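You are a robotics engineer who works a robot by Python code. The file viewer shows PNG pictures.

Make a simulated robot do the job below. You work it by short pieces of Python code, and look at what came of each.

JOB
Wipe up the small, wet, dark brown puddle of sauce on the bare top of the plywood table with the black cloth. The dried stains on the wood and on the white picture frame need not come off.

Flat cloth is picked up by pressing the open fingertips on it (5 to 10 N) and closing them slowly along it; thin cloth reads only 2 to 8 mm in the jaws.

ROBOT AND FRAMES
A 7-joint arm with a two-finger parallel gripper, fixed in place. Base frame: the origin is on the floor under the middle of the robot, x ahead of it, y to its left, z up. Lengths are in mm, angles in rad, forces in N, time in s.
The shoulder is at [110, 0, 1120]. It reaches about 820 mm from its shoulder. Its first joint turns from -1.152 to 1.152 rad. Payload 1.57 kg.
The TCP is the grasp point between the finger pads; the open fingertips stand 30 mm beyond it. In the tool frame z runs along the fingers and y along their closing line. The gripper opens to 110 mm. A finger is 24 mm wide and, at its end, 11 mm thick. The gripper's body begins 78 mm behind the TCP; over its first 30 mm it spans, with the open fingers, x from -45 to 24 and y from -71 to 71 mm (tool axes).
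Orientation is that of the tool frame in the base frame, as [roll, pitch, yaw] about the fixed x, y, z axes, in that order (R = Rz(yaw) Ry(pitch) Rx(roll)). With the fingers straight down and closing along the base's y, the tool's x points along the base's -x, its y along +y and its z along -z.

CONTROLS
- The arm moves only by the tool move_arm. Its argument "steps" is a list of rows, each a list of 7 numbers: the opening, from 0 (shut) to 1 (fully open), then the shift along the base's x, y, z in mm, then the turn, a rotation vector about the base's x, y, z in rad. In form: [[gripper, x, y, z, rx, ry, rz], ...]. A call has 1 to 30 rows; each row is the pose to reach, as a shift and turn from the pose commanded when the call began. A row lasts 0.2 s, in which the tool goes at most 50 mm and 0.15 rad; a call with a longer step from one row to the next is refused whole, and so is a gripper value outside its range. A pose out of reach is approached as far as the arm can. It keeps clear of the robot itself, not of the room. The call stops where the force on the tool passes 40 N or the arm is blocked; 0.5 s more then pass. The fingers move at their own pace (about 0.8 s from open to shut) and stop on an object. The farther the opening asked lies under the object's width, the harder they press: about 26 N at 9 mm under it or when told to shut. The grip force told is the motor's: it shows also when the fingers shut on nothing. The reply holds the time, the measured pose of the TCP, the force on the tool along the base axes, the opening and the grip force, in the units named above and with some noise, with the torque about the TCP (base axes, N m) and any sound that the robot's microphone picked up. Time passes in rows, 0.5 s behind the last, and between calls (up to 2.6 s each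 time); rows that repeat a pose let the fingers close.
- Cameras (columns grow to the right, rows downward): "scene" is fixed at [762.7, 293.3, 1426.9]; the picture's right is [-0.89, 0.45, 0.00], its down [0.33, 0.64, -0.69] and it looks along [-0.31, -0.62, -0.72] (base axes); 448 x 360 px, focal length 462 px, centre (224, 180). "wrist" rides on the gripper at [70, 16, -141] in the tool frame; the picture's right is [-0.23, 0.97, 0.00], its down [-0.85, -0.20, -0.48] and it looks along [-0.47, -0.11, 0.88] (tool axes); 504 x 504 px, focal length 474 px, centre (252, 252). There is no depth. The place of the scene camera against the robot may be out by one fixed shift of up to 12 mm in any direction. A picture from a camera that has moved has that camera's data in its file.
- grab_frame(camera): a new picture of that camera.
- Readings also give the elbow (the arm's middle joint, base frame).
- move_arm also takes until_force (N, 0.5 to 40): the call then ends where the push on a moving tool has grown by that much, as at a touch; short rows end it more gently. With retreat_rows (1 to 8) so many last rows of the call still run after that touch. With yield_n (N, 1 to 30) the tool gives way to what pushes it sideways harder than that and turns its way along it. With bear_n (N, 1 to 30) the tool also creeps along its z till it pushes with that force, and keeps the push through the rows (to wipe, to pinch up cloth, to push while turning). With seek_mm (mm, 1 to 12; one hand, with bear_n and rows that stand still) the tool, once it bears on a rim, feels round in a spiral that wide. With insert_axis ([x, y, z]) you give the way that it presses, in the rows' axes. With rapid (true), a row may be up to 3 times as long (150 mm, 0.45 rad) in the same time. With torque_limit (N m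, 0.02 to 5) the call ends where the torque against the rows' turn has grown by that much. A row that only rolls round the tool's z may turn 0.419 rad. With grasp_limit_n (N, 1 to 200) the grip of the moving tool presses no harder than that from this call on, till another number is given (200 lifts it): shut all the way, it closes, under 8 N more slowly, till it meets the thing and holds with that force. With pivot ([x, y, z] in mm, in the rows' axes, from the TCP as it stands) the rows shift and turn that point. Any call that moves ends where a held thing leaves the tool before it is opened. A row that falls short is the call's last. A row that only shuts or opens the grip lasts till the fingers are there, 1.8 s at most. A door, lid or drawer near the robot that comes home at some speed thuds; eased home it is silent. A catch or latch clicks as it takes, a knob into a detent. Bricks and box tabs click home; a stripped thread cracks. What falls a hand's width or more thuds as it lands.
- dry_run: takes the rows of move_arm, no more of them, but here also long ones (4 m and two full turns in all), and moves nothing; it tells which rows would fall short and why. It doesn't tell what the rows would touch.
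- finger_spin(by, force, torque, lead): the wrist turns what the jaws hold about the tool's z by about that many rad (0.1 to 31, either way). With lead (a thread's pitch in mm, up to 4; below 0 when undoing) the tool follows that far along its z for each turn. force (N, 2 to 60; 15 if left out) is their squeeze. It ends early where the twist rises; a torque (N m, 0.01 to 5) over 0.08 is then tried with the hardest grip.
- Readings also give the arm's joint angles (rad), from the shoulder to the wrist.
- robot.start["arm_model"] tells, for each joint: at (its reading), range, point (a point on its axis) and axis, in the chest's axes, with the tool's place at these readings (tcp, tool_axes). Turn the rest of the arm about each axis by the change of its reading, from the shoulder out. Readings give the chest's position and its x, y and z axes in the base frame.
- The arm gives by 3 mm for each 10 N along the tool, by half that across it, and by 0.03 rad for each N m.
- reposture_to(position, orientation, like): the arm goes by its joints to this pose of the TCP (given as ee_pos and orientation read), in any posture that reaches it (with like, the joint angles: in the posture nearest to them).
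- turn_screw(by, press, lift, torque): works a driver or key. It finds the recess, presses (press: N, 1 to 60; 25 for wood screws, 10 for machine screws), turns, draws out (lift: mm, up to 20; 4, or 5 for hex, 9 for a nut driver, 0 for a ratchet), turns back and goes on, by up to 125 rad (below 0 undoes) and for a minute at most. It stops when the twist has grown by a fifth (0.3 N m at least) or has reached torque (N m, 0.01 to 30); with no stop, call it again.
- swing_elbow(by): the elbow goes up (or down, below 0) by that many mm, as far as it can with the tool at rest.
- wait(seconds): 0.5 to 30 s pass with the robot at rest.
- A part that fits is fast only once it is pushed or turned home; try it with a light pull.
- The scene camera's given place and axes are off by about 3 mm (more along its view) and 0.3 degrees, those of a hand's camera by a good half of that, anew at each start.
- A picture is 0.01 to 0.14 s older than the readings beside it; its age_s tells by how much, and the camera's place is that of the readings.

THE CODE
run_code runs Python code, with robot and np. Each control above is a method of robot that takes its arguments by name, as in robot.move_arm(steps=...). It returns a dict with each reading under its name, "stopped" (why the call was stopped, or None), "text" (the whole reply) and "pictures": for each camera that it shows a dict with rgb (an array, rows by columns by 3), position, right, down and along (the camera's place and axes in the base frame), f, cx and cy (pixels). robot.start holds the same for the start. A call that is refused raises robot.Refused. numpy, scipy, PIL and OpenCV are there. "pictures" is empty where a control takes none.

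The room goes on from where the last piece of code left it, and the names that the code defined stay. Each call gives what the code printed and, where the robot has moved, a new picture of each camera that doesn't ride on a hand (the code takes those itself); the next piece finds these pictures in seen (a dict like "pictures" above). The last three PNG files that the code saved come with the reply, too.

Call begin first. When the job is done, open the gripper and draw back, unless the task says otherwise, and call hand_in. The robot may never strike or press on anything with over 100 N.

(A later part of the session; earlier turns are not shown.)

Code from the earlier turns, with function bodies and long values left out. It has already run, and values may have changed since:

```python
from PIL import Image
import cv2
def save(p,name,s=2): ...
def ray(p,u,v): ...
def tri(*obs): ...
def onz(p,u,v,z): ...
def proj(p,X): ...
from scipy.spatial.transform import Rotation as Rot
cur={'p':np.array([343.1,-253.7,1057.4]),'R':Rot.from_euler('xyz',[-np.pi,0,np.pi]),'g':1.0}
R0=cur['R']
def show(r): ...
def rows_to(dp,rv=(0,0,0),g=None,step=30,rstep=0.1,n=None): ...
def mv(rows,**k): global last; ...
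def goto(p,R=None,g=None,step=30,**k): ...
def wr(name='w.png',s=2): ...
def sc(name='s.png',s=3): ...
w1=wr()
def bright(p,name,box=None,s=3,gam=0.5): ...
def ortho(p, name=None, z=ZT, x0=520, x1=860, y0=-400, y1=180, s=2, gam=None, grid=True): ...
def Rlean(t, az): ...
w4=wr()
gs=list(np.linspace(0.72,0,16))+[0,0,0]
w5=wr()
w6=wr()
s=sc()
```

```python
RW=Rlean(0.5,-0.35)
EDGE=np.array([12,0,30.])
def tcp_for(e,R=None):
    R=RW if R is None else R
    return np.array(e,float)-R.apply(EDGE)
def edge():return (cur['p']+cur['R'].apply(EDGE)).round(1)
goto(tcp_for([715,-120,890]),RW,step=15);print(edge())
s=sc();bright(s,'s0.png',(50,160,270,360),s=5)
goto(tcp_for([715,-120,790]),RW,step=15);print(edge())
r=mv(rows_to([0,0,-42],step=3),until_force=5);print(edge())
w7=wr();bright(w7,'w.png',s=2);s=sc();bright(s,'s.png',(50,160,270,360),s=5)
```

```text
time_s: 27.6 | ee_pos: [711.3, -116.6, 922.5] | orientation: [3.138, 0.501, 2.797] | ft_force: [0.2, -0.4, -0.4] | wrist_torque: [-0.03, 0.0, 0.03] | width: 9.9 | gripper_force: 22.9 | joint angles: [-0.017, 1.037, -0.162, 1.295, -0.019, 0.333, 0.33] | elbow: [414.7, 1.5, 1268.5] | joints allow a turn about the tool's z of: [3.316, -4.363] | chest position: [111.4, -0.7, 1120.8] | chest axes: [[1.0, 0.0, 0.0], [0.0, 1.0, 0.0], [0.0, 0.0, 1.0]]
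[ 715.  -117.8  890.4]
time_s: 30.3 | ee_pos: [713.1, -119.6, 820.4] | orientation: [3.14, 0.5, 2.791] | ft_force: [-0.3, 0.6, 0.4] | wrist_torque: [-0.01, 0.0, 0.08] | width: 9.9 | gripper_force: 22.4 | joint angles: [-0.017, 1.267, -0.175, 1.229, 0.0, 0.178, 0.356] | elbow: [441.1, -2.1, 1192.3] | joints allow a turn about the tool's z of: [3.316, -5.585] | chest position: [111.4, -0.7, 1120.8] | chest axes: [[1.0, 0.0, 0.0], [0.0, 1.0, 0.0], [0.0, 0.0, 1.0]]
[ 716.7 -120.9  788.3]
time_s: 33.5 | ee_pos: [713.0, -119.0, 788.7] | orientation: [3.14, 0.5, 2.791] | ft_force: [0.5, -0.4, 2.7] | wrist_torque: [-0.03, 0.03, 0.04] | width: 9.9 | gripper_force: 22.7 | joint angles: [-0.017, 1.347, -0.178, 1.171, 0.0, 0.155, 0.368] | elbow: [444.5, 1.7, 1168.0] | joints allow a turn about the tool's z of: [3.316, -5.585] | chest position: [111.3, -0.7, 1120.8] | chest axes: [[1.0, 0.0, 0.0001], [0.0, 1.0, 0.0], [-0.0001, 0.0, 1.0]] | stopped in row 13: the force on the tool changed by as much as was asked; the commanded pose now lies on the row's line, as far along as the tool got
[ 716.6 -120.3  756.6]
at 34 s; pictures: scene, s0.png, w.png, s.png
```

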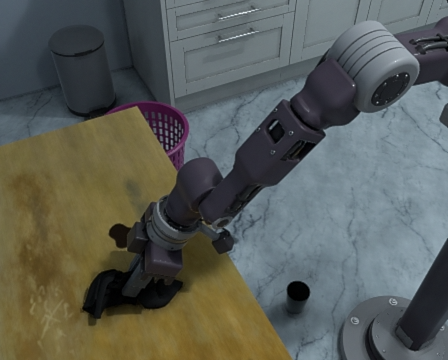

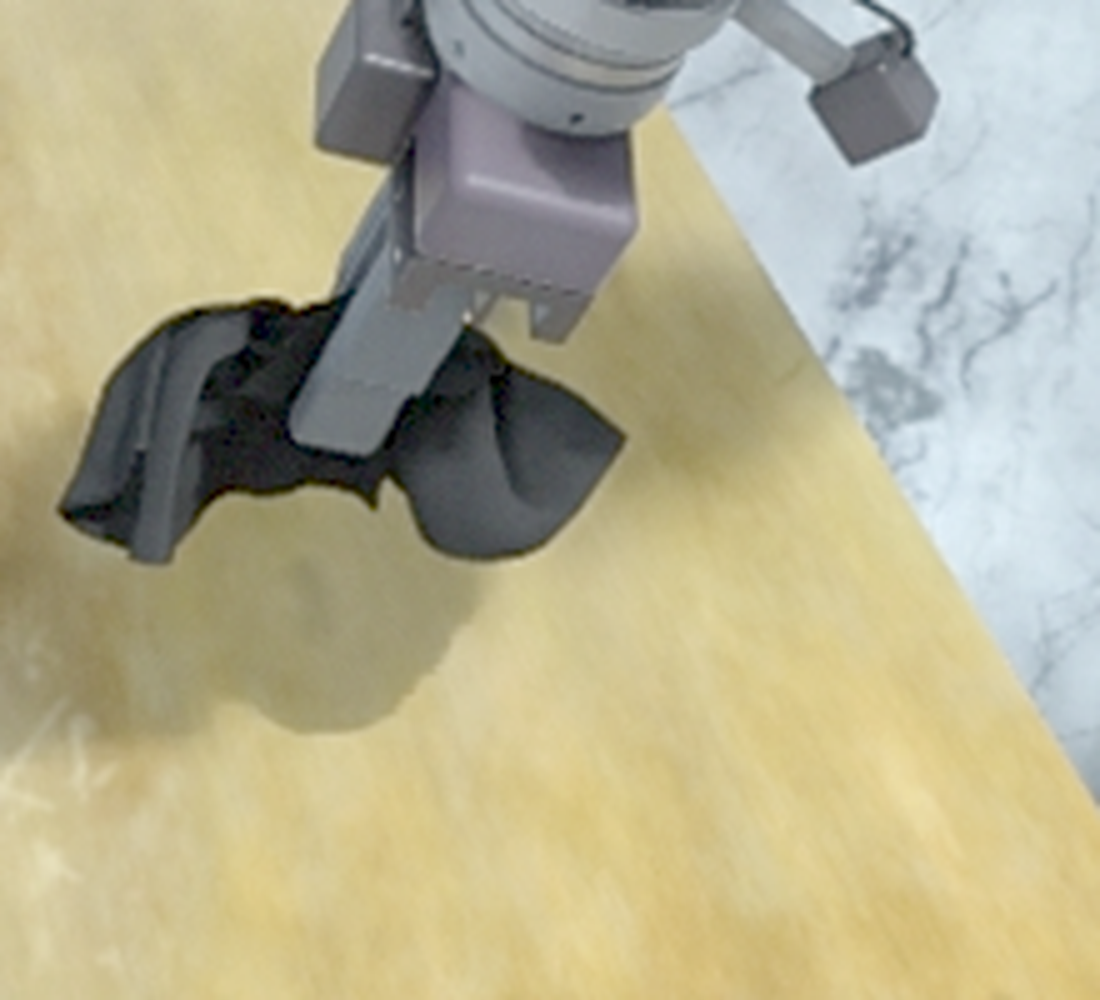

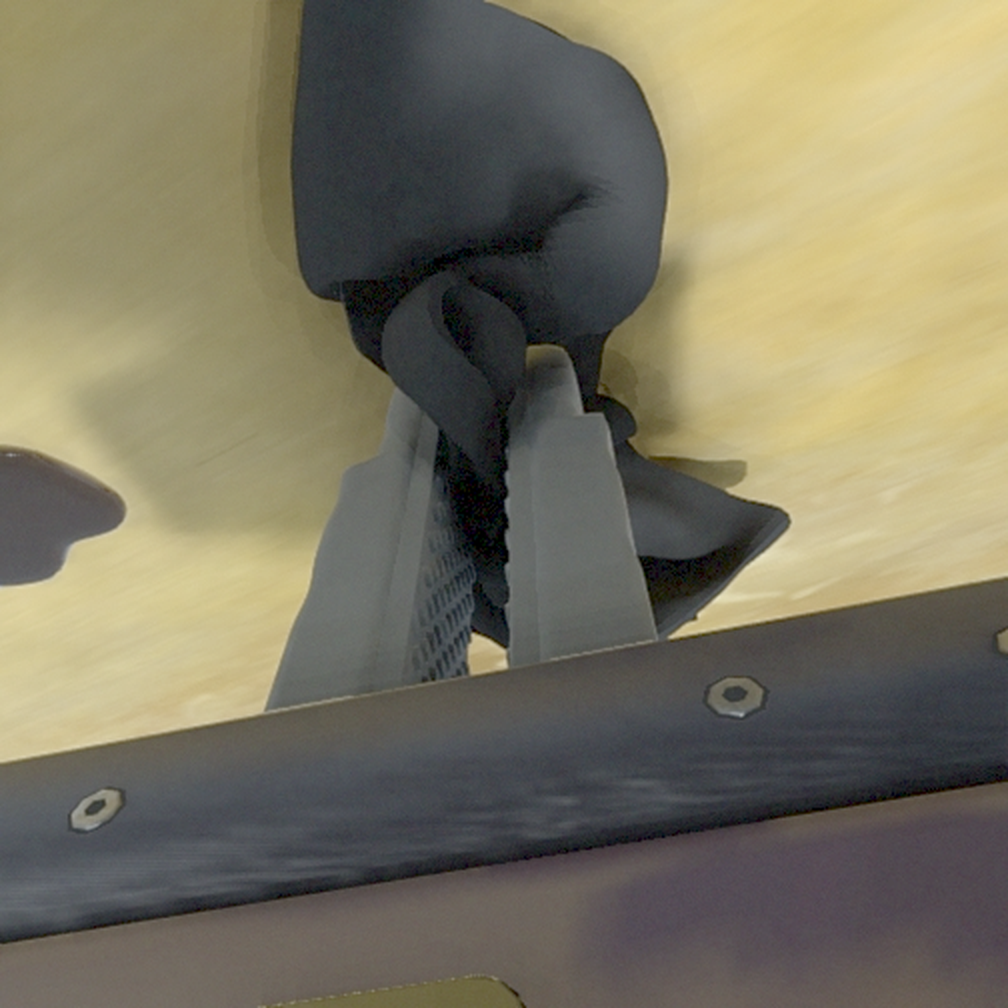

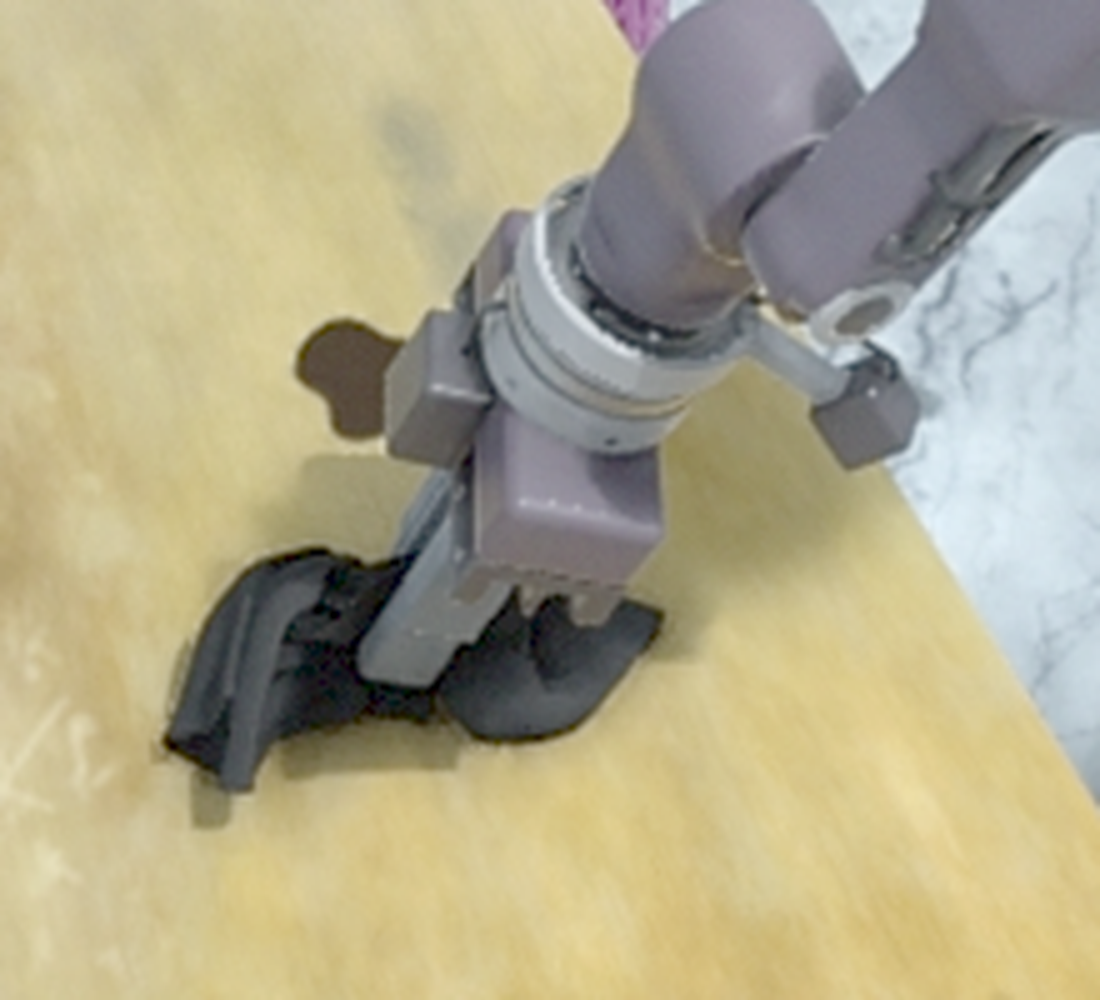

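```python
U=np.array([np.cos(-.35),np.sin(-.35),0]);V=np.array([-U[1],U[0],0]);C=np.array([698,-240,0.]);Z=np.array([0,0,1.])
mv(rows_to([0,0,70],step=10))
goto(tcp_for(C+32*U+825*Z),RW,step=15)
goto(tcp_for(C+32*U+775*Z),RW,step=10);print(edge())
r=mv(rows_to([0,0,-26],step=2),until_force=4);print(edge())
r=mv([[0,0,0,0,0,0,0]]*5+rows_to(-72*U,step=3),bear_n=6);print(edge())
s=sc();bright(s,'s0.png',(50,160,270,360),s=5)
mv(rows_to([0,0,80],step=10))
goto(tcp_for([690,-130,900]),RW,step=20)
w8=wr();s=sc();bright(s,'s.png',(50,160,270,360),s=5,gam=.8)
```

```text
time_s: 35.3 | ee_pos: [712.0, -119.4, 859.7] | orientation: [3.14, 0.5, 2.791] | ft_force: [-0.2, 0.2, -0.3] | wrist_torque: [-0.01, 0.0, 0.04] | width: 9.9 | gripper_force: 22.7 | joint angles: [-0.016, 1.173, -0.171, 1.267, -0.002, 0.232, 0.339] | elbow: [430.3, -2.4, 1227.3] | joints allow a turn about the tool's z of: [3.316, -4.538] | chest position: [111.4, -0.7, 1120.8] | chest axes: [[1.0, 0.0, 0.0], [0.0, 1.0, 0.0], [0.0, 0.0, 1.0]]
time_s: 37.6 | ee_pos: [723.5, -249.7, 858.1] | orientation: [-3.131, 0.505, 2.793] | ft_force: [0.3, -1.3, 0.1] | wrist_torque: [0.0, -0.02, 0.06] | width: 9.9 | gripper_force: 22.6 | joint angles: [0.316, 1.295, 0.03, 0.913, -0.129, 0.433, 0.14] | elbow: [423.7, -104.7, 1187.2] | joints allow a turn about the tool's z of: [3.316, -3.84] | chest position: [111.4, -0.7, 1120.8] | chest axes: [[1.0, 0.0, 0.0], [0.0, 1.0, 0.0], [0.0, 0.0, 1.0]]
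time_s: 39.4 | ee_pos: [725.6, -247.8, 805.9] | orientation: [3.139, 0.493, 2.79] | ft_force: [0.6, -0.3, -0.4] | wrist_torque: [0.0, 0.04, 0.09] | width: 9.9 | gripper_force: 22.5 | joint angles: [0.325, 1.433, 0.054, 0.798, -0.15, 0.421, 0.141] | elbow: [428.6, -108.0, 1140.9] | joints allow a turn about the tool's z of: [3.316, -3.84] | chest position: [111.4, -0.7, 1120.8] | chest axes: [[1.0, 0.0, 0.0], [0.0, 1.0, 0.0], [0.0, 0.0, 1.0]]
[ 729.  -249.   773.8]
time_s: 42.2 | ee_pos: [727.0, -249.3, 787.9] | orientation: [3.139, 0.493, 2.79] | ft_force: [-0.9, -0.2, 1.9] | wrist_torque: [0.03, 0.04, 0.1] | width: 9.9 | gripper_force: 22.3 | joint angles: [0.326, 1.491, 0.063, 0.735, -0.162, 0.426, 0.145] | elbow: [429.0, -108.8, 1123.0] | joints allow a turn about the tool's z of: [3.142, -3.84] | chest position: [111.4, -0.7, 1120.8] | chest axes: [[1.0, 0.0, 0.0], [0.0, 1.0, 0.0], [0.0, 0.0, 1.0]] | stopped in row 11: the force on the tool changed by as much as was asked; the commanded pose now lies on the row's line, as far along as the tool got
[ 730.4 -250.5  755.8]
time_s: 48.5 | ee_pos: [666.1, -227.7, 785.6] | orientation: [3.134, 0.513, 2.787] | ft_force: [4.5, -2.3, 13.7] | wrist_torque: [0.03, -0.22, 0.06] | width: 9.9 | gripper_force: 22.5 | joint angles: [0.291, 1.299, -0.023, 1.295, -0.033, 0.037, 0.093] | elbow: [427.3, -96.2, 1187.2] | joints allow a turn about the tool's z of: [3.84, -5.236] | chest position: [111.2, -0.6, 1120.8] | chest axes: [[1.0, 0.0, 0.0002], [0.0, 1.0, -0.0001], [-0.0002, 0.0001, 1.0]]
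[ 670.2 -229.   753.6]
time_s: 51.2 | ee_pos: [663.5, -225.4, 857.3] | orientation: [3.136, 0.496, 2.79] | ft_force: [0.0, 0.4, -0.6] | wrist_torque: [0.02, 0.05, 0.08] | width: 9.9 | gripper_force: 22.7 | joint angles: [0.29, 1.117, -0.021, 1.382, -0.031, 0.148, 0.086] | elbow: [410.2, -90.7, 1241.7] | joints allow a turn about the tool's z of: [3.84, -5.236] | chest position: [111.4, -0.7, 1120.8] | chest axes: [[1.0, 0.0, 0.0], [0.0, 1.0, 0.0], [0.0, 0.0, 1.0]]
time_s: 53.1 | ee_pos: [685.9, -129.4, 932.7] | orientation: [3.138, 0.503, 2.793] | ft_force: [0.6, -0.2, -0.3] | wrist_torque: [-0.01, 0.0, 0.07] | width: 9.9 | gripper_force: 22.9 | joint angles: [-0.005, 0.955, -0.178, 1.436, 0.033, 0.269, 0.257] | elbow: [397.6, -4.1, 1291.7] | joints allow a turn about the tool's z of: [3.491, -4.363] | chest position: [111.4, -0.7, 1120.8] | chest axes: [[1.0, 0.0, 0.0], [0.0, 1.0, 0.0], [0.0, 0.0, 1.0]]
at 53 s; pictures: scene, s0.png, w.png, s.png
```

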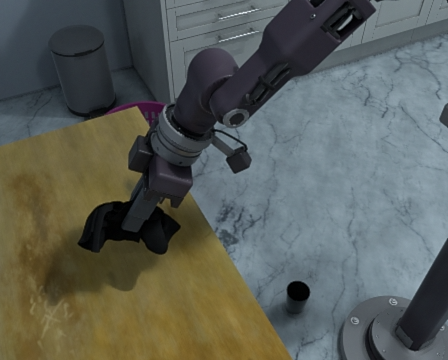

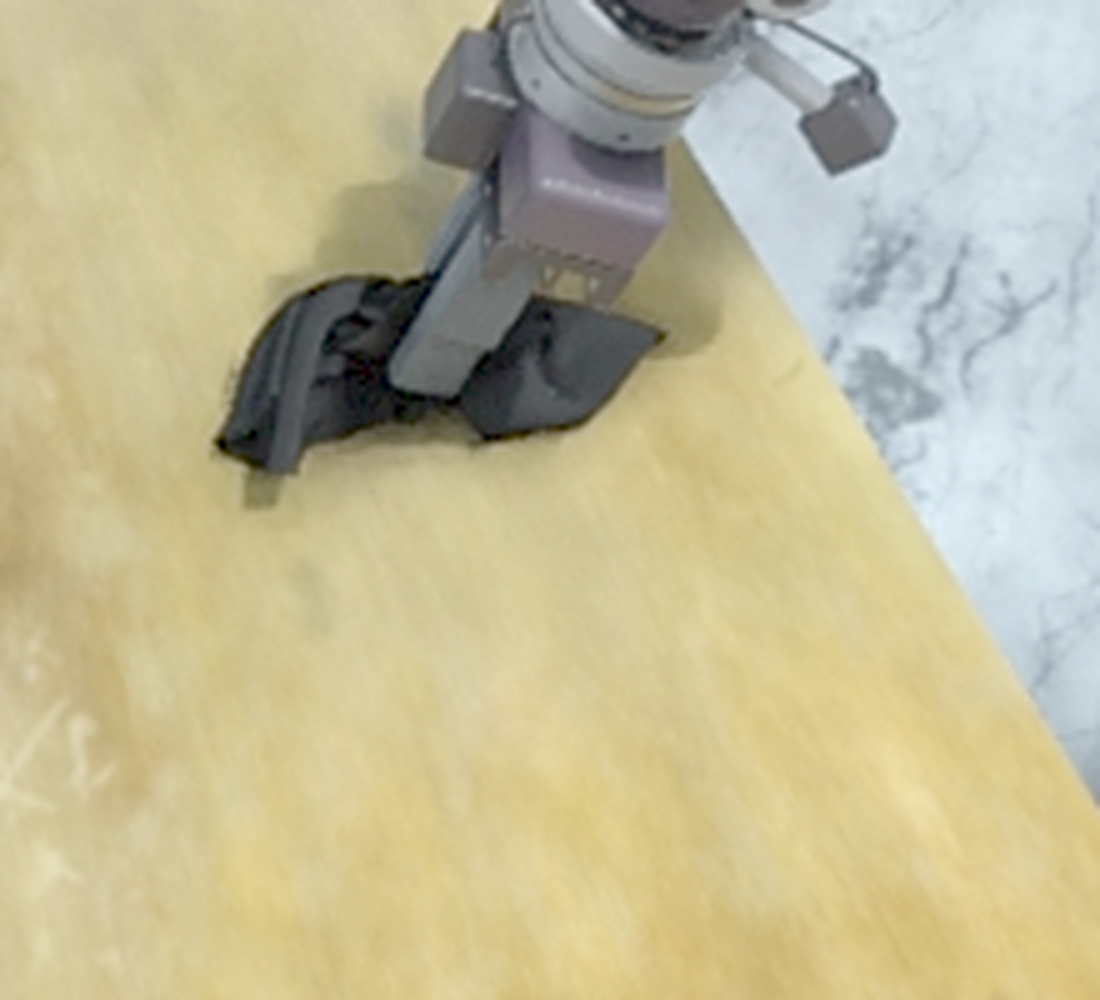

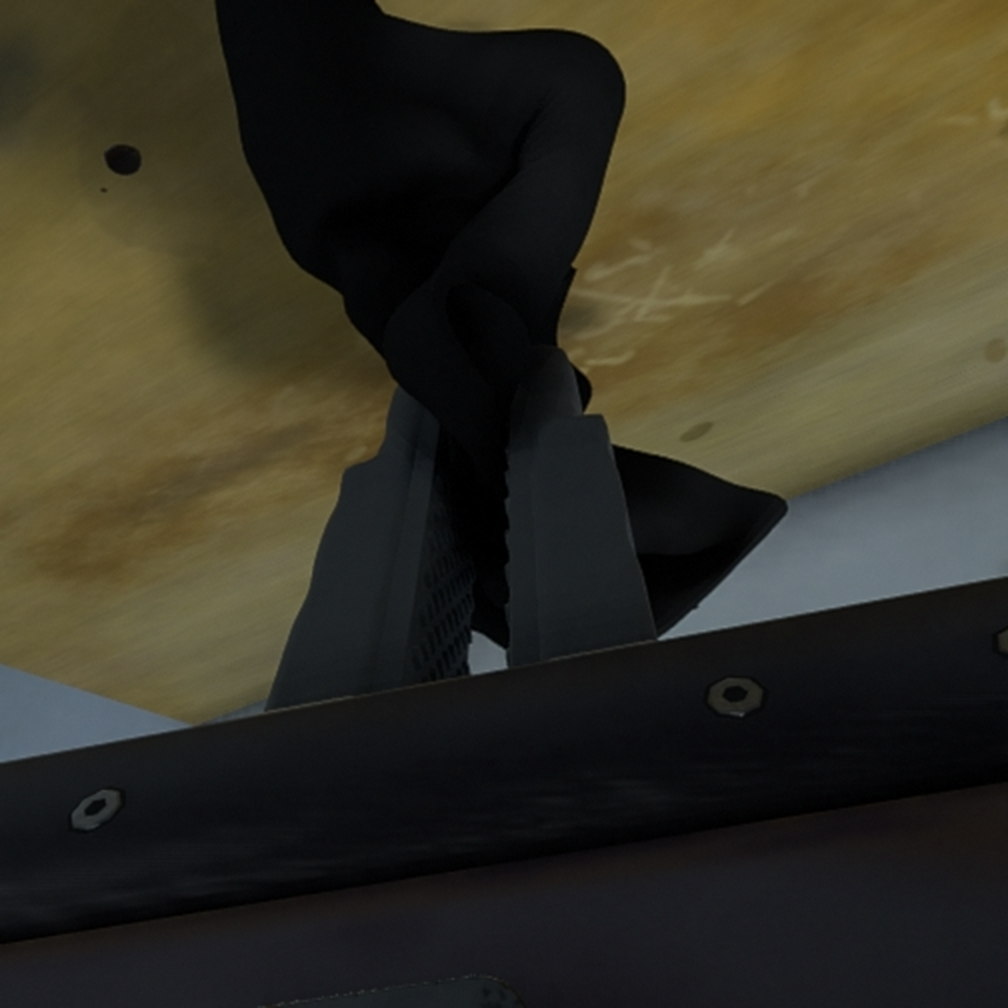

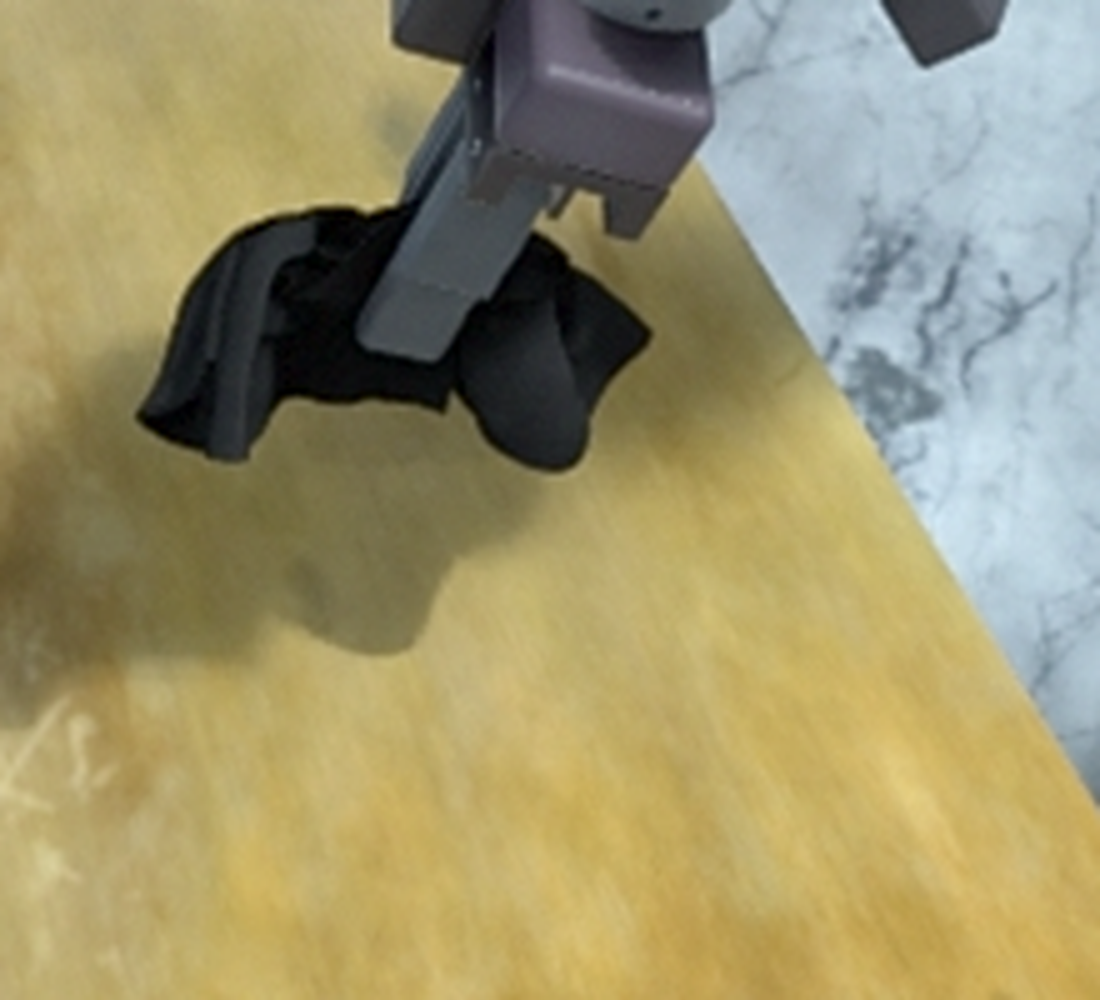

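```python
print(onz(w8,122/2,159/2,754),onz(w8,103/2,190/2,754))
goto([630,-100,990],Rlean(0.1,0),step=15)
w9=wr();ortho(w9,'o.png',z=754,x0=580,x1=800,y0=-350,y1=-100,s=4,gam=.8)
s=sc();ortho(s,'os.png',z=754,x0=580,x1=800,y0=-350,y1=-100,s=4,gam=.8)
```

```text
[ 687.5 -250.7  754. ] [ 691.8 -264.9  754. ]
time_s: 56.9 | ee_pos: [630.6, -99.9, 989.6] | orientation: [-3.136, 0.094, 3.137] | ft_force: [-0.5, 0.1, 0.4] | wrist_torque: [-0.07, 0.02, -0.07] | width: 10.1 | gripper_force: 21.9 | joint angles: [0.152, 0.873, 0.098, 1.183, -0.087, 0.995, -0.042] | elbow: [379.7, -39.5, 1316.4] | joints allow a turn about the tool's z of: [3.491, -3.491] | chest position: [111.4, -0.7, 1120.8] | chest axes: [[1.0, 0.0, 0.0], [0.0, 1.0, 0.0], [0.0, 0.0, 1.0]]
at 58 s; pictures: scene, o.png, s.png, os.png
```

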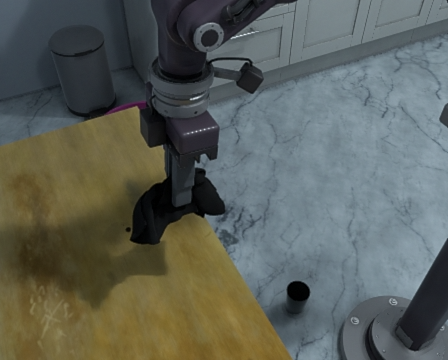

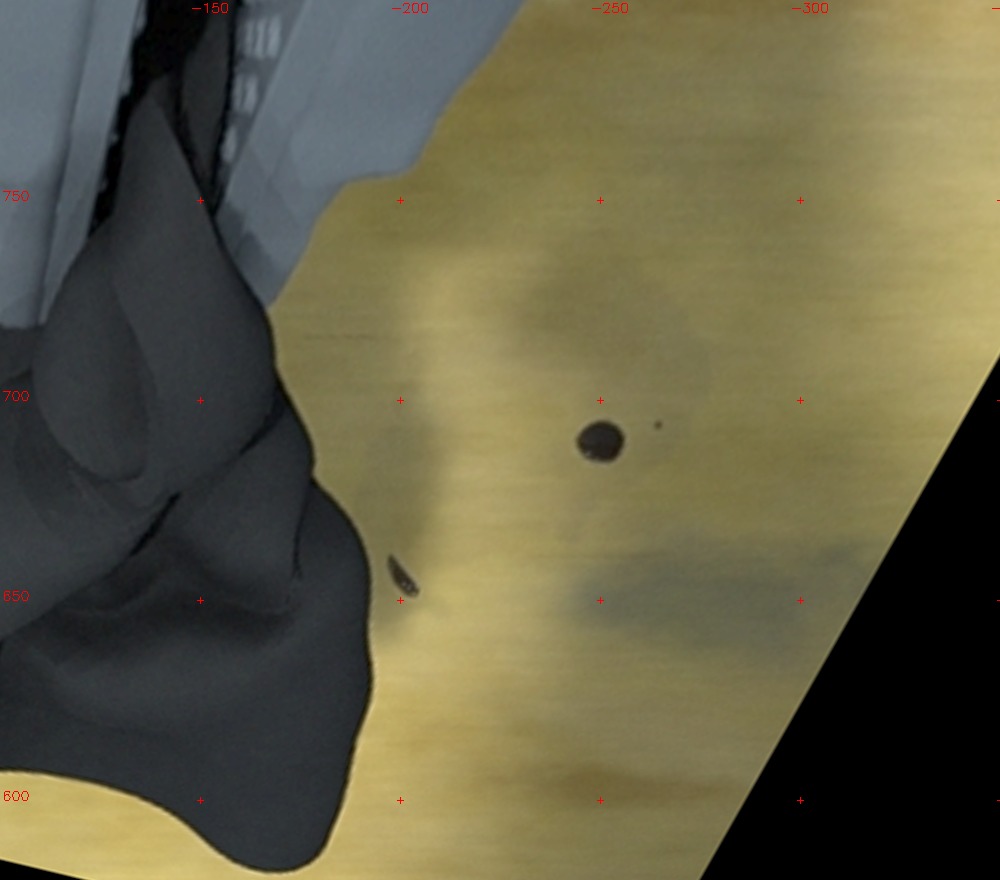

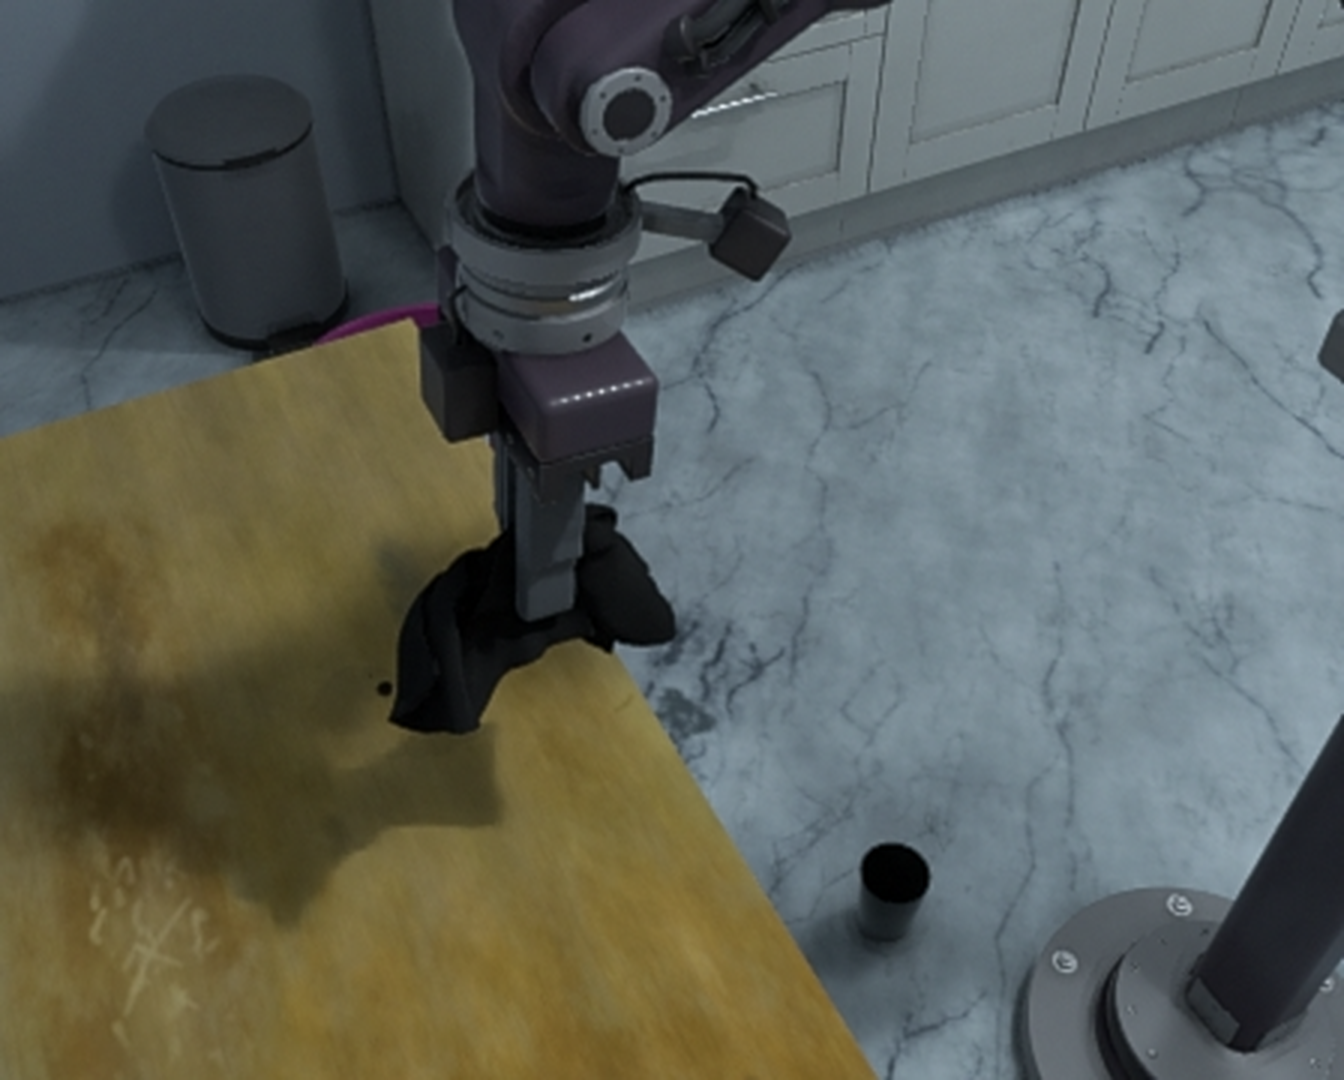

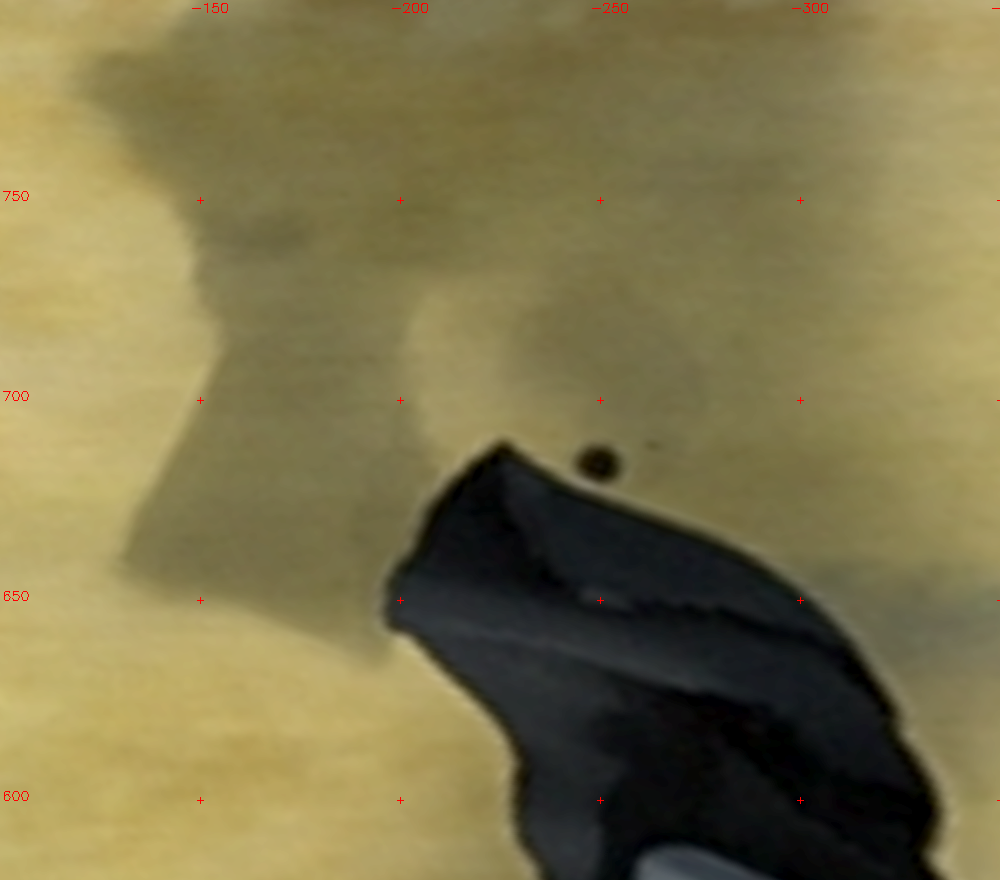

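```python
def stroke(c,a=35,b=45,f=4,step=3.5):
    c=np.array([c[0],c[1],0.])
    goto(tcp_for(c+a*U+830*Z),RW,step=15)
    goto(tcp_for(c+a*U+772*Z),RW,step=10)
    mv(rows_to([0,0,-22],step=2),until_force=3);print('EDGE',edge())
    mv([[0,0,0,0,0,0,0]]*2+rows_to(-(a+b)*U,step=step),bear_n=f);print('EDGE',edge())
    mv(rows_to([0,0,80],step=10))
stroke([689,-256])
stroke([655,-203],a=40,b=35)
goto([630,-70,990],Rlean(0.1,0),step=15)
w10=wr();ortho(w10,'o.png',z=754,x0=560,x1=800,y0=-350,y1=-100,s=4,gam=.8)
s=sc();ortho(s,'os.png',z=754,x0=560,x1=800,y0=-350,y1=-100,s=4,gam=.8);save(w10,'w.png')
```

```text
time_s: 61.4 | ee_pos: [718.8, -266.4, 863.9] | orientation: [-3.14, 0.507, 2.802] | ft_force: [0.0, -0.5, -0.3] | wrist_torque: [0.0, 0.04, 0.12] | width: 10.0 | gripper_force: 21.7 | joint angles: [0.358, 1.293, 0.037, 0.883, -0.058, 0.461, 0.026] | elbow: [422.3, -115.1, 1186.1] | joints allow a turn about the tool's z of: [3.316, -3.665] | chest position: [111.4, -0.7, 1120.8] | chest axes: [[1.0, 0.0, 0.0], [0.0, 1.0, 0.0], [0.0, 0.0, 1.0]]
time_s: 63.1 | ee_pos: [719.0, -267.3, 803.6] | orientation: [3.139, 0.494, 2.782] | ft_force: [0.2, 0.1, 0.6] | wrist_torque: [0.0, 0.0, 0.1] | width: 9.7 | gripper_force: 21.3 | joint angles: [0.353, 1.445, 0.031, 0.768, -0.075, 0.433, 0.061] | elbow: [426.9, -116.5, 1134.7] | joints allow a turn about the tool's z of: [3.316, -3.84] | chest position: [111.4, -0.7, 1120.8] | chest axes: [[1.0, 0.0, 0.0], [0.0, 1.0, 0.0], [0.0, 0.0, 1.0]]
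time_s: 65.4 | ee_pos: [718.5, -266.2, 789.7] | orientation: [3.141, 0.494, 2.784] | ft_force: [2.0, -0.8, 1.6] | wrist_torque: [0.0, 0.02, 0.09] | width: 9.8 | gripper_force: 21.7 | joint angles: [0.353, 1.482, 0.035, 0.738, -0.082, 0.428, 0.063] | elbow: [426.9, -115.6, 1121.3] | joints allow a turn about the tool's z of: [3.316, -3.84] | chest position: [111.4, -0.7, 1120.8] | chest axes: [[1.0, 0.0, 0.0], [0.0, 1.0, 0.0], [0.0, 0.0, 1.0]] | stopped in row 9: the force on the tool changed by as much as was asked; the commanded pose now lies on the row's line, as far along as the tool got
EDGE [ 721.9 -267.5  757.6]
time_s: 71.0 | ee_pos: [651.0, -242.0, 785.2] | orientation: [3.141, 0.51, 2.784] | ft_force: [4.7, -1.8, 14.2] | wrist_torque: [-0.08, -0.13, 0.04] | width: 9.8 | gripper_force: 21.8 | joint angles: [0.333, 1.283, -0.012, 1.328, 0.044, 0.019, -0.021] | elbow: [426.0, -107.2, 1189.9] | joints allow a turn about the tool's z of: [3.84, -5.061] | chest position: [111.2, -0.6, 1120.8] | chest axes: [[1.0, 0.0, 0.0002], [0.0, 1.0, -0.0001], [-0.0002, 0.0001, 1.0]]
EDGE [ 654.9 -243.4  753.2]
time_s: 73.0 | ee_pos: [646.0, -240.6, 859.9] | orientation: [3.138, 0.493, 2.784] | ft_force: [0.5, 1.0, -0.3] | wrist_torque: [0.04, 0.01, 0.07] | width: 9.8 | gripper_force: 21.6 | joint angles: [0.333, 1.094, -0.016, 1.422, 0.045, 0.131, -0.024] | elbow: [404.2, -103.0, 1252.6] | joints allow a turn about the tool's z of: [3.84, -5.236] | chest position: [111.4, -0.7, 1120.8] | chest axes: [[1.0, 0.0, 0.0], [0.0, 1.0, 0.0], [0.0, 0.0, 1.0]]
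time_s: 74.2 | ee_pos: [688.6, -216.9, 860.1] | orientation: [-3.14, 0.508, 2.79] | ft_force: [0.3, 0.4, 0.2] | wrist_torque: [-0.02, 0.0, 0.06] | width: 9.8 | gripper_force: 22.2 | joint angles: [0.232, 1.161, -0.07, 1.251, 0.044, 0.227, 0.07] | elbow: [417.5, -74.6, 1230.2] | joints allow a turn about the tool's z of: [3.665, -4.363] | chest position: [111.4, -0.7, 1120.8] | chest axes: [[1.0, 0.0, 0.0], [0.0, 1.0, 0.0], [0.0, 0.0, 1.0]]
time_s: 75.9 | ee_pos: [690.3, -215.1, 806.9] | orientation: [-3.141, 0.497, 2.791] | ft_force: [0.3, -0.2, -0.1] | wrist_torque: [0.04, -0.01, 0.05] | width: 9.8 | gripper_force: 21.5 | joint angles: [0.234, 1.293, -0.063, 1.173, 0.038, 0.18, 0.079] | elbow: [430.3, -79.0, 1185.3] | joints allow a turn about the tool's z of: [3.665, -4.712] | chest position: [111.4, -0.7, 1120.8] | chest axes: [[1.0, 0.0, 0.0], [0.0, 1.0, 0.0], [0.0, 0.0, 1.0]]
time_s: 78.4 | ee_pos: [690.3, -215.1, 791.7] | orientation: [-3.141, 0.497, 2.791] | ft_force: [0.1, 0.0, 2.8] | wrist_torque: [-0.02, 0.01, 0.06] | width: 9.8 | gripper_force: 22.3 | joint angles: [0.234, 1.333, -0.063, 1.145, 0.037, 0.171, 0.084] | elbow: [434.6, -80.0, 1171.8] | joints allow a turn about the tool's z of: [3.665, -5.411] | chest position: [111.4, -0.7, 1120.8] | chest axes: [[1.0, 0.0, 0.0], [0.0, 1.0, 0.0], [0.0, 0.0, 1.0]] | stopped in row 10: the force on the tool changed by as much as was asked; the commanded pose now lies on the row's line, as far along as the tool got
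EDGE [ 693.8 -216.4  759.6]
time_s: 83.5 | ee_pos: [627.8, -192.3, 788.7] | orientation: [3.139, 0.515, 2.79] | ft_force: [4.5, -1.8, 12.8] | wrist_torque: [-0.02, -0.21, 0.04] | width: 9.8 | gripper_force: 22.0 | joint angles: [0.22, 1.215, -0.047, 1.557, 0.112, -0.14, 0.012] | elbow: [424.9, -70.9, 1214.7] | joints allow a turn about the tool's z of: [4.189, -5.061] | chest position: [111.3, -0.7, 1120.8] | chest axes: [[1.0, 0.0, 0.0001], [0.0, 1.0, 0.0], [-0.0001, 0.0, 1.0]]
EDGE [ 631.9 -193.7  756.7]
time_s: 85.5 | ee_pos: [625.6, -189.6, 863.8] | orientation: [3.141, 0.497, 2.792] | ft_force: [0.6, -0.1, 0.0] | wrist_torque: [0.03, -0.03, 0.02] | width: 9.8 | gripper_force: 22.2 | joint angles: [0.204, 1.019, -0.068, 1.637, 0.11, -0.009, 0.014] | elbow: [405.2, -61.9, 1276.1] | joints allow a turn about the tool's z of: [4.014, -5.236] | chest position: [111.4, -0.7, 1120.8] | chest axes: [[1.0, 0.0, 0.0], [0.0, 1.0, 0.0], [0.0, 0.0, 1.0]]
time_s: 88.4 | ee_pos: [631.1, -68.8, 990.1] | orientation: [-3.139, 0.099, 3.14] | ft_force: [0.3, 0.7, -0.1] | wrist_torque: [0.01, 0.01, -0.07] | width: 9.9 | gripper_force: 21.9 | joint angles: [0.079, 0.855, 0.066, 1.22, -0.058, 0.969, -0.007] | elbow: [380.6, -15.8, 1321.6] | joints allow a turn about the tool's z of: [3.491, -3.665] | chest position: [111.4, -0.7, 1120.8] | chest axes: [[1.0, 0.0, 0.0], [0.0, 1.0, 0.0], [0.0, 0.0, 1.0]]
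at 89 s; pictures: scene, s.png, os.png, w.png
```

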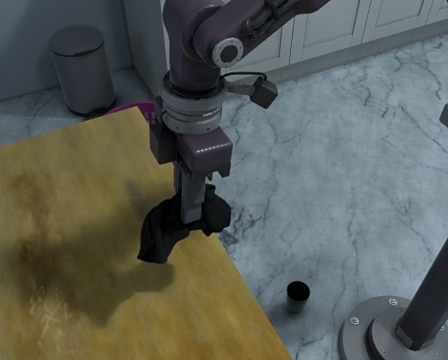

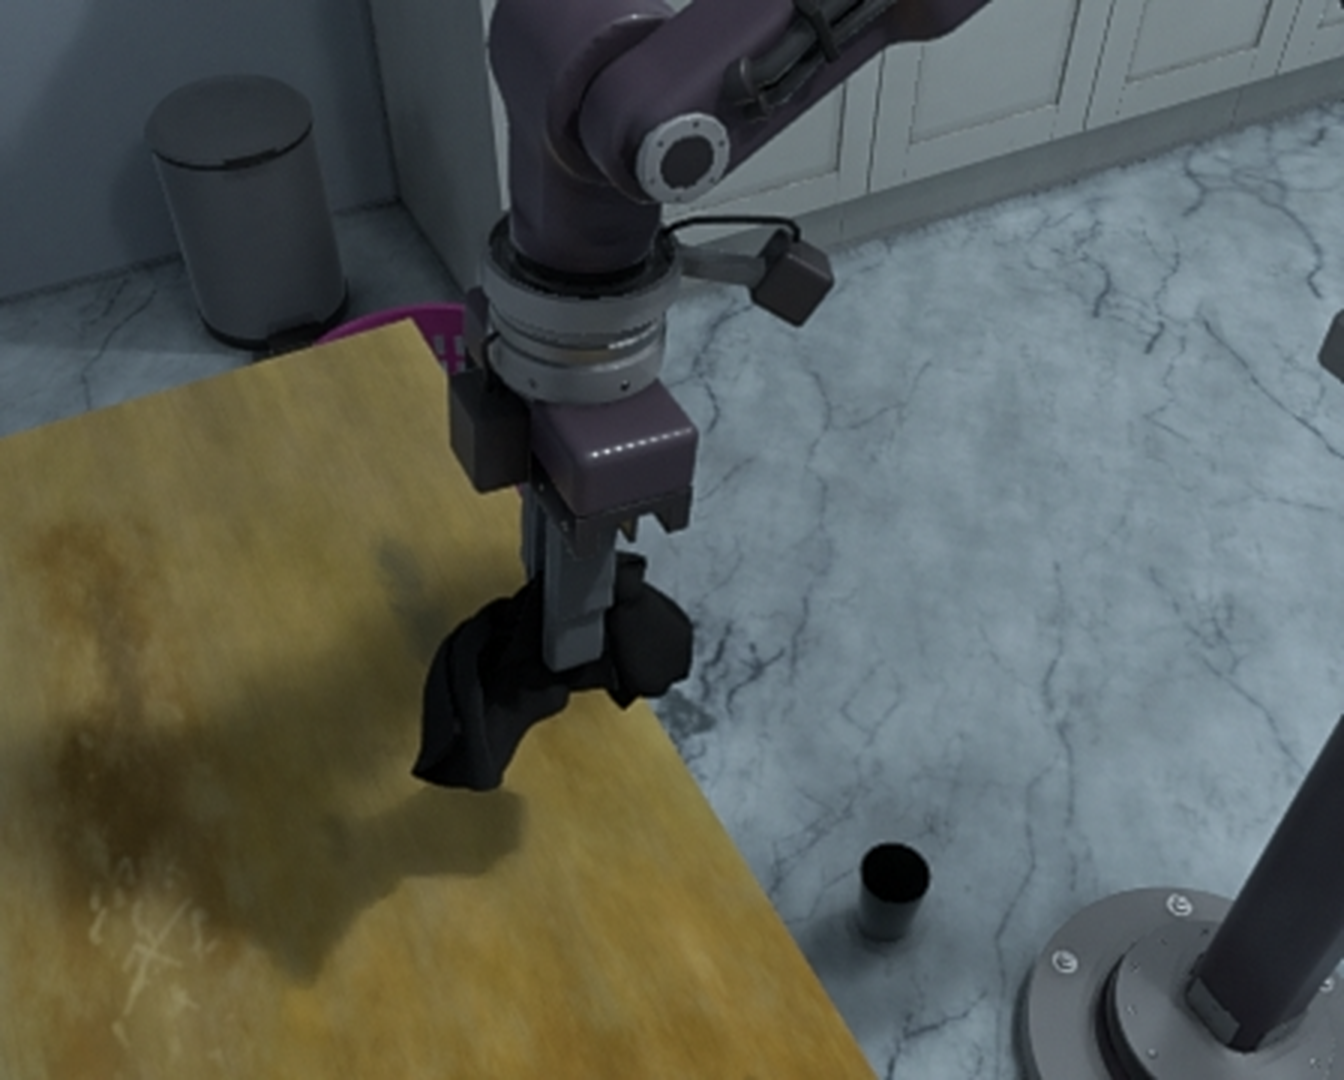

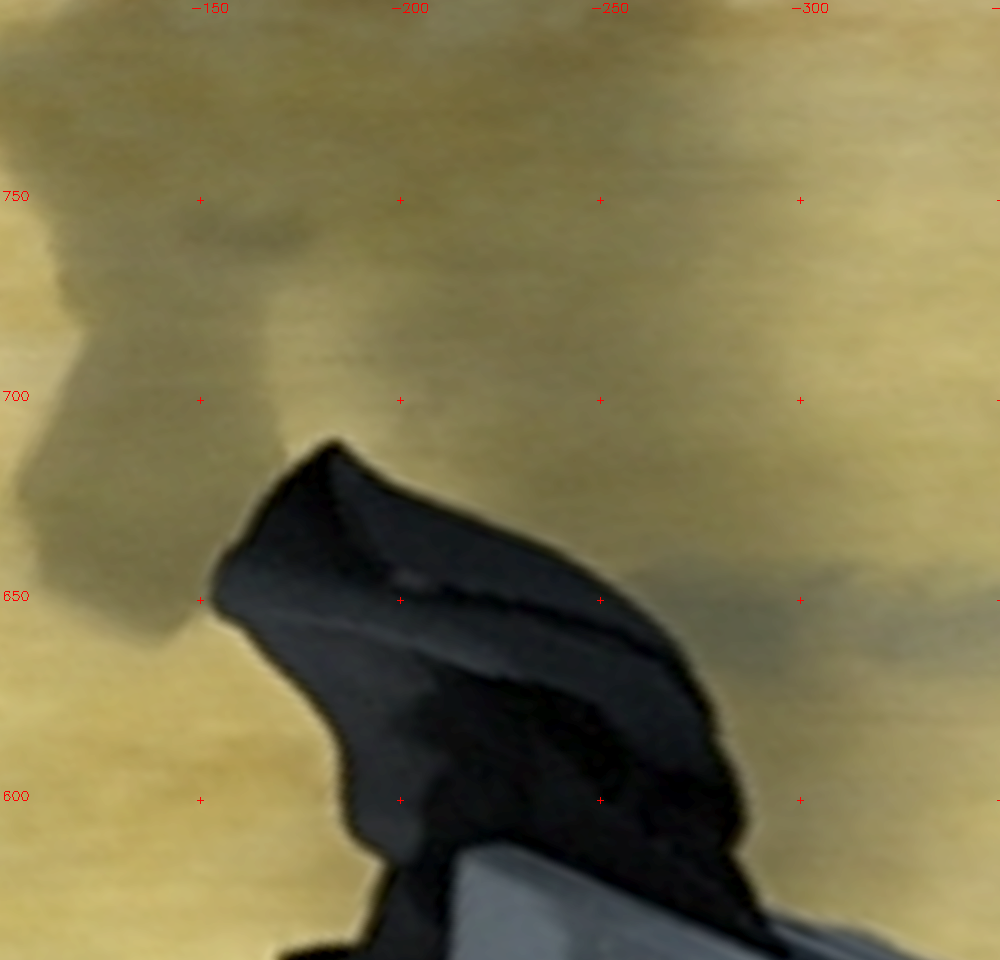

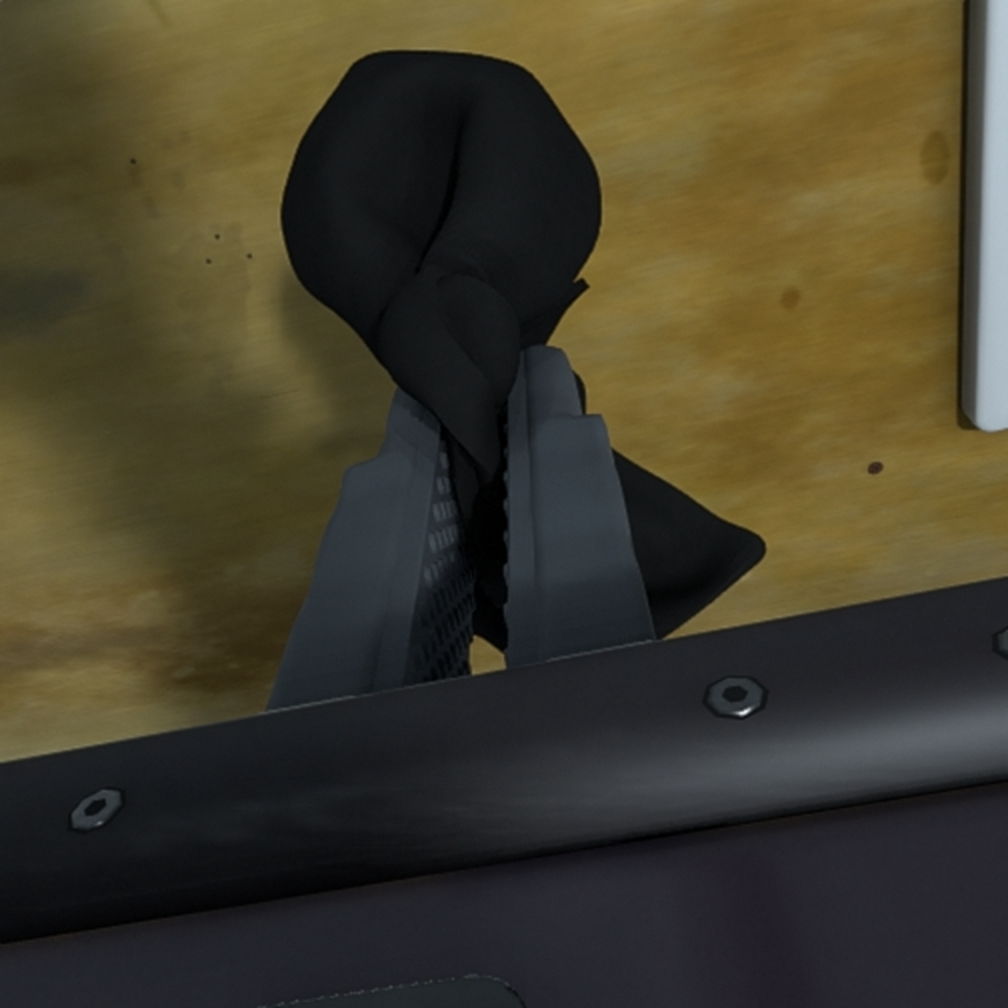

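```python
for u,v in [(133,161),(217,237),(208,261),(249,256),(152,205),(182,138)]:print(onz(w10,u/2,v/2,754))
def enh(p,name,**k):
    a=ortho(p,None,z=754,grid=False,**k).astype('f4').sum(2)+5
    b=cv2.GaussianBlur(a,(0,0),1.2)/cv2.GaussianBlur(a,(0,0),30)
    Image.fromarray(np.clip(160+(b-1)*700,0,255).astype('u1')).save(name)
K=dict(x0=560,x1=780,y0=-320,y1=-100,s=4)
ortho(w10,'o.png',z=754,gam=.8,**K);enh(w10,'e.png',**K);enh(w1,'e0.png',**K)
```

```text
[ 609.6 -203.   754. ]
[ 644.  -183.8  754. ]
[ 652.2 -191.1  754. ]
[ 654.1 -174.5  754. ]
[ 626.5 -203.1  754. ]
[ 606.1 -181.8  754. ]
at 89 s; pictures: o.png, e.png, e0.png
```

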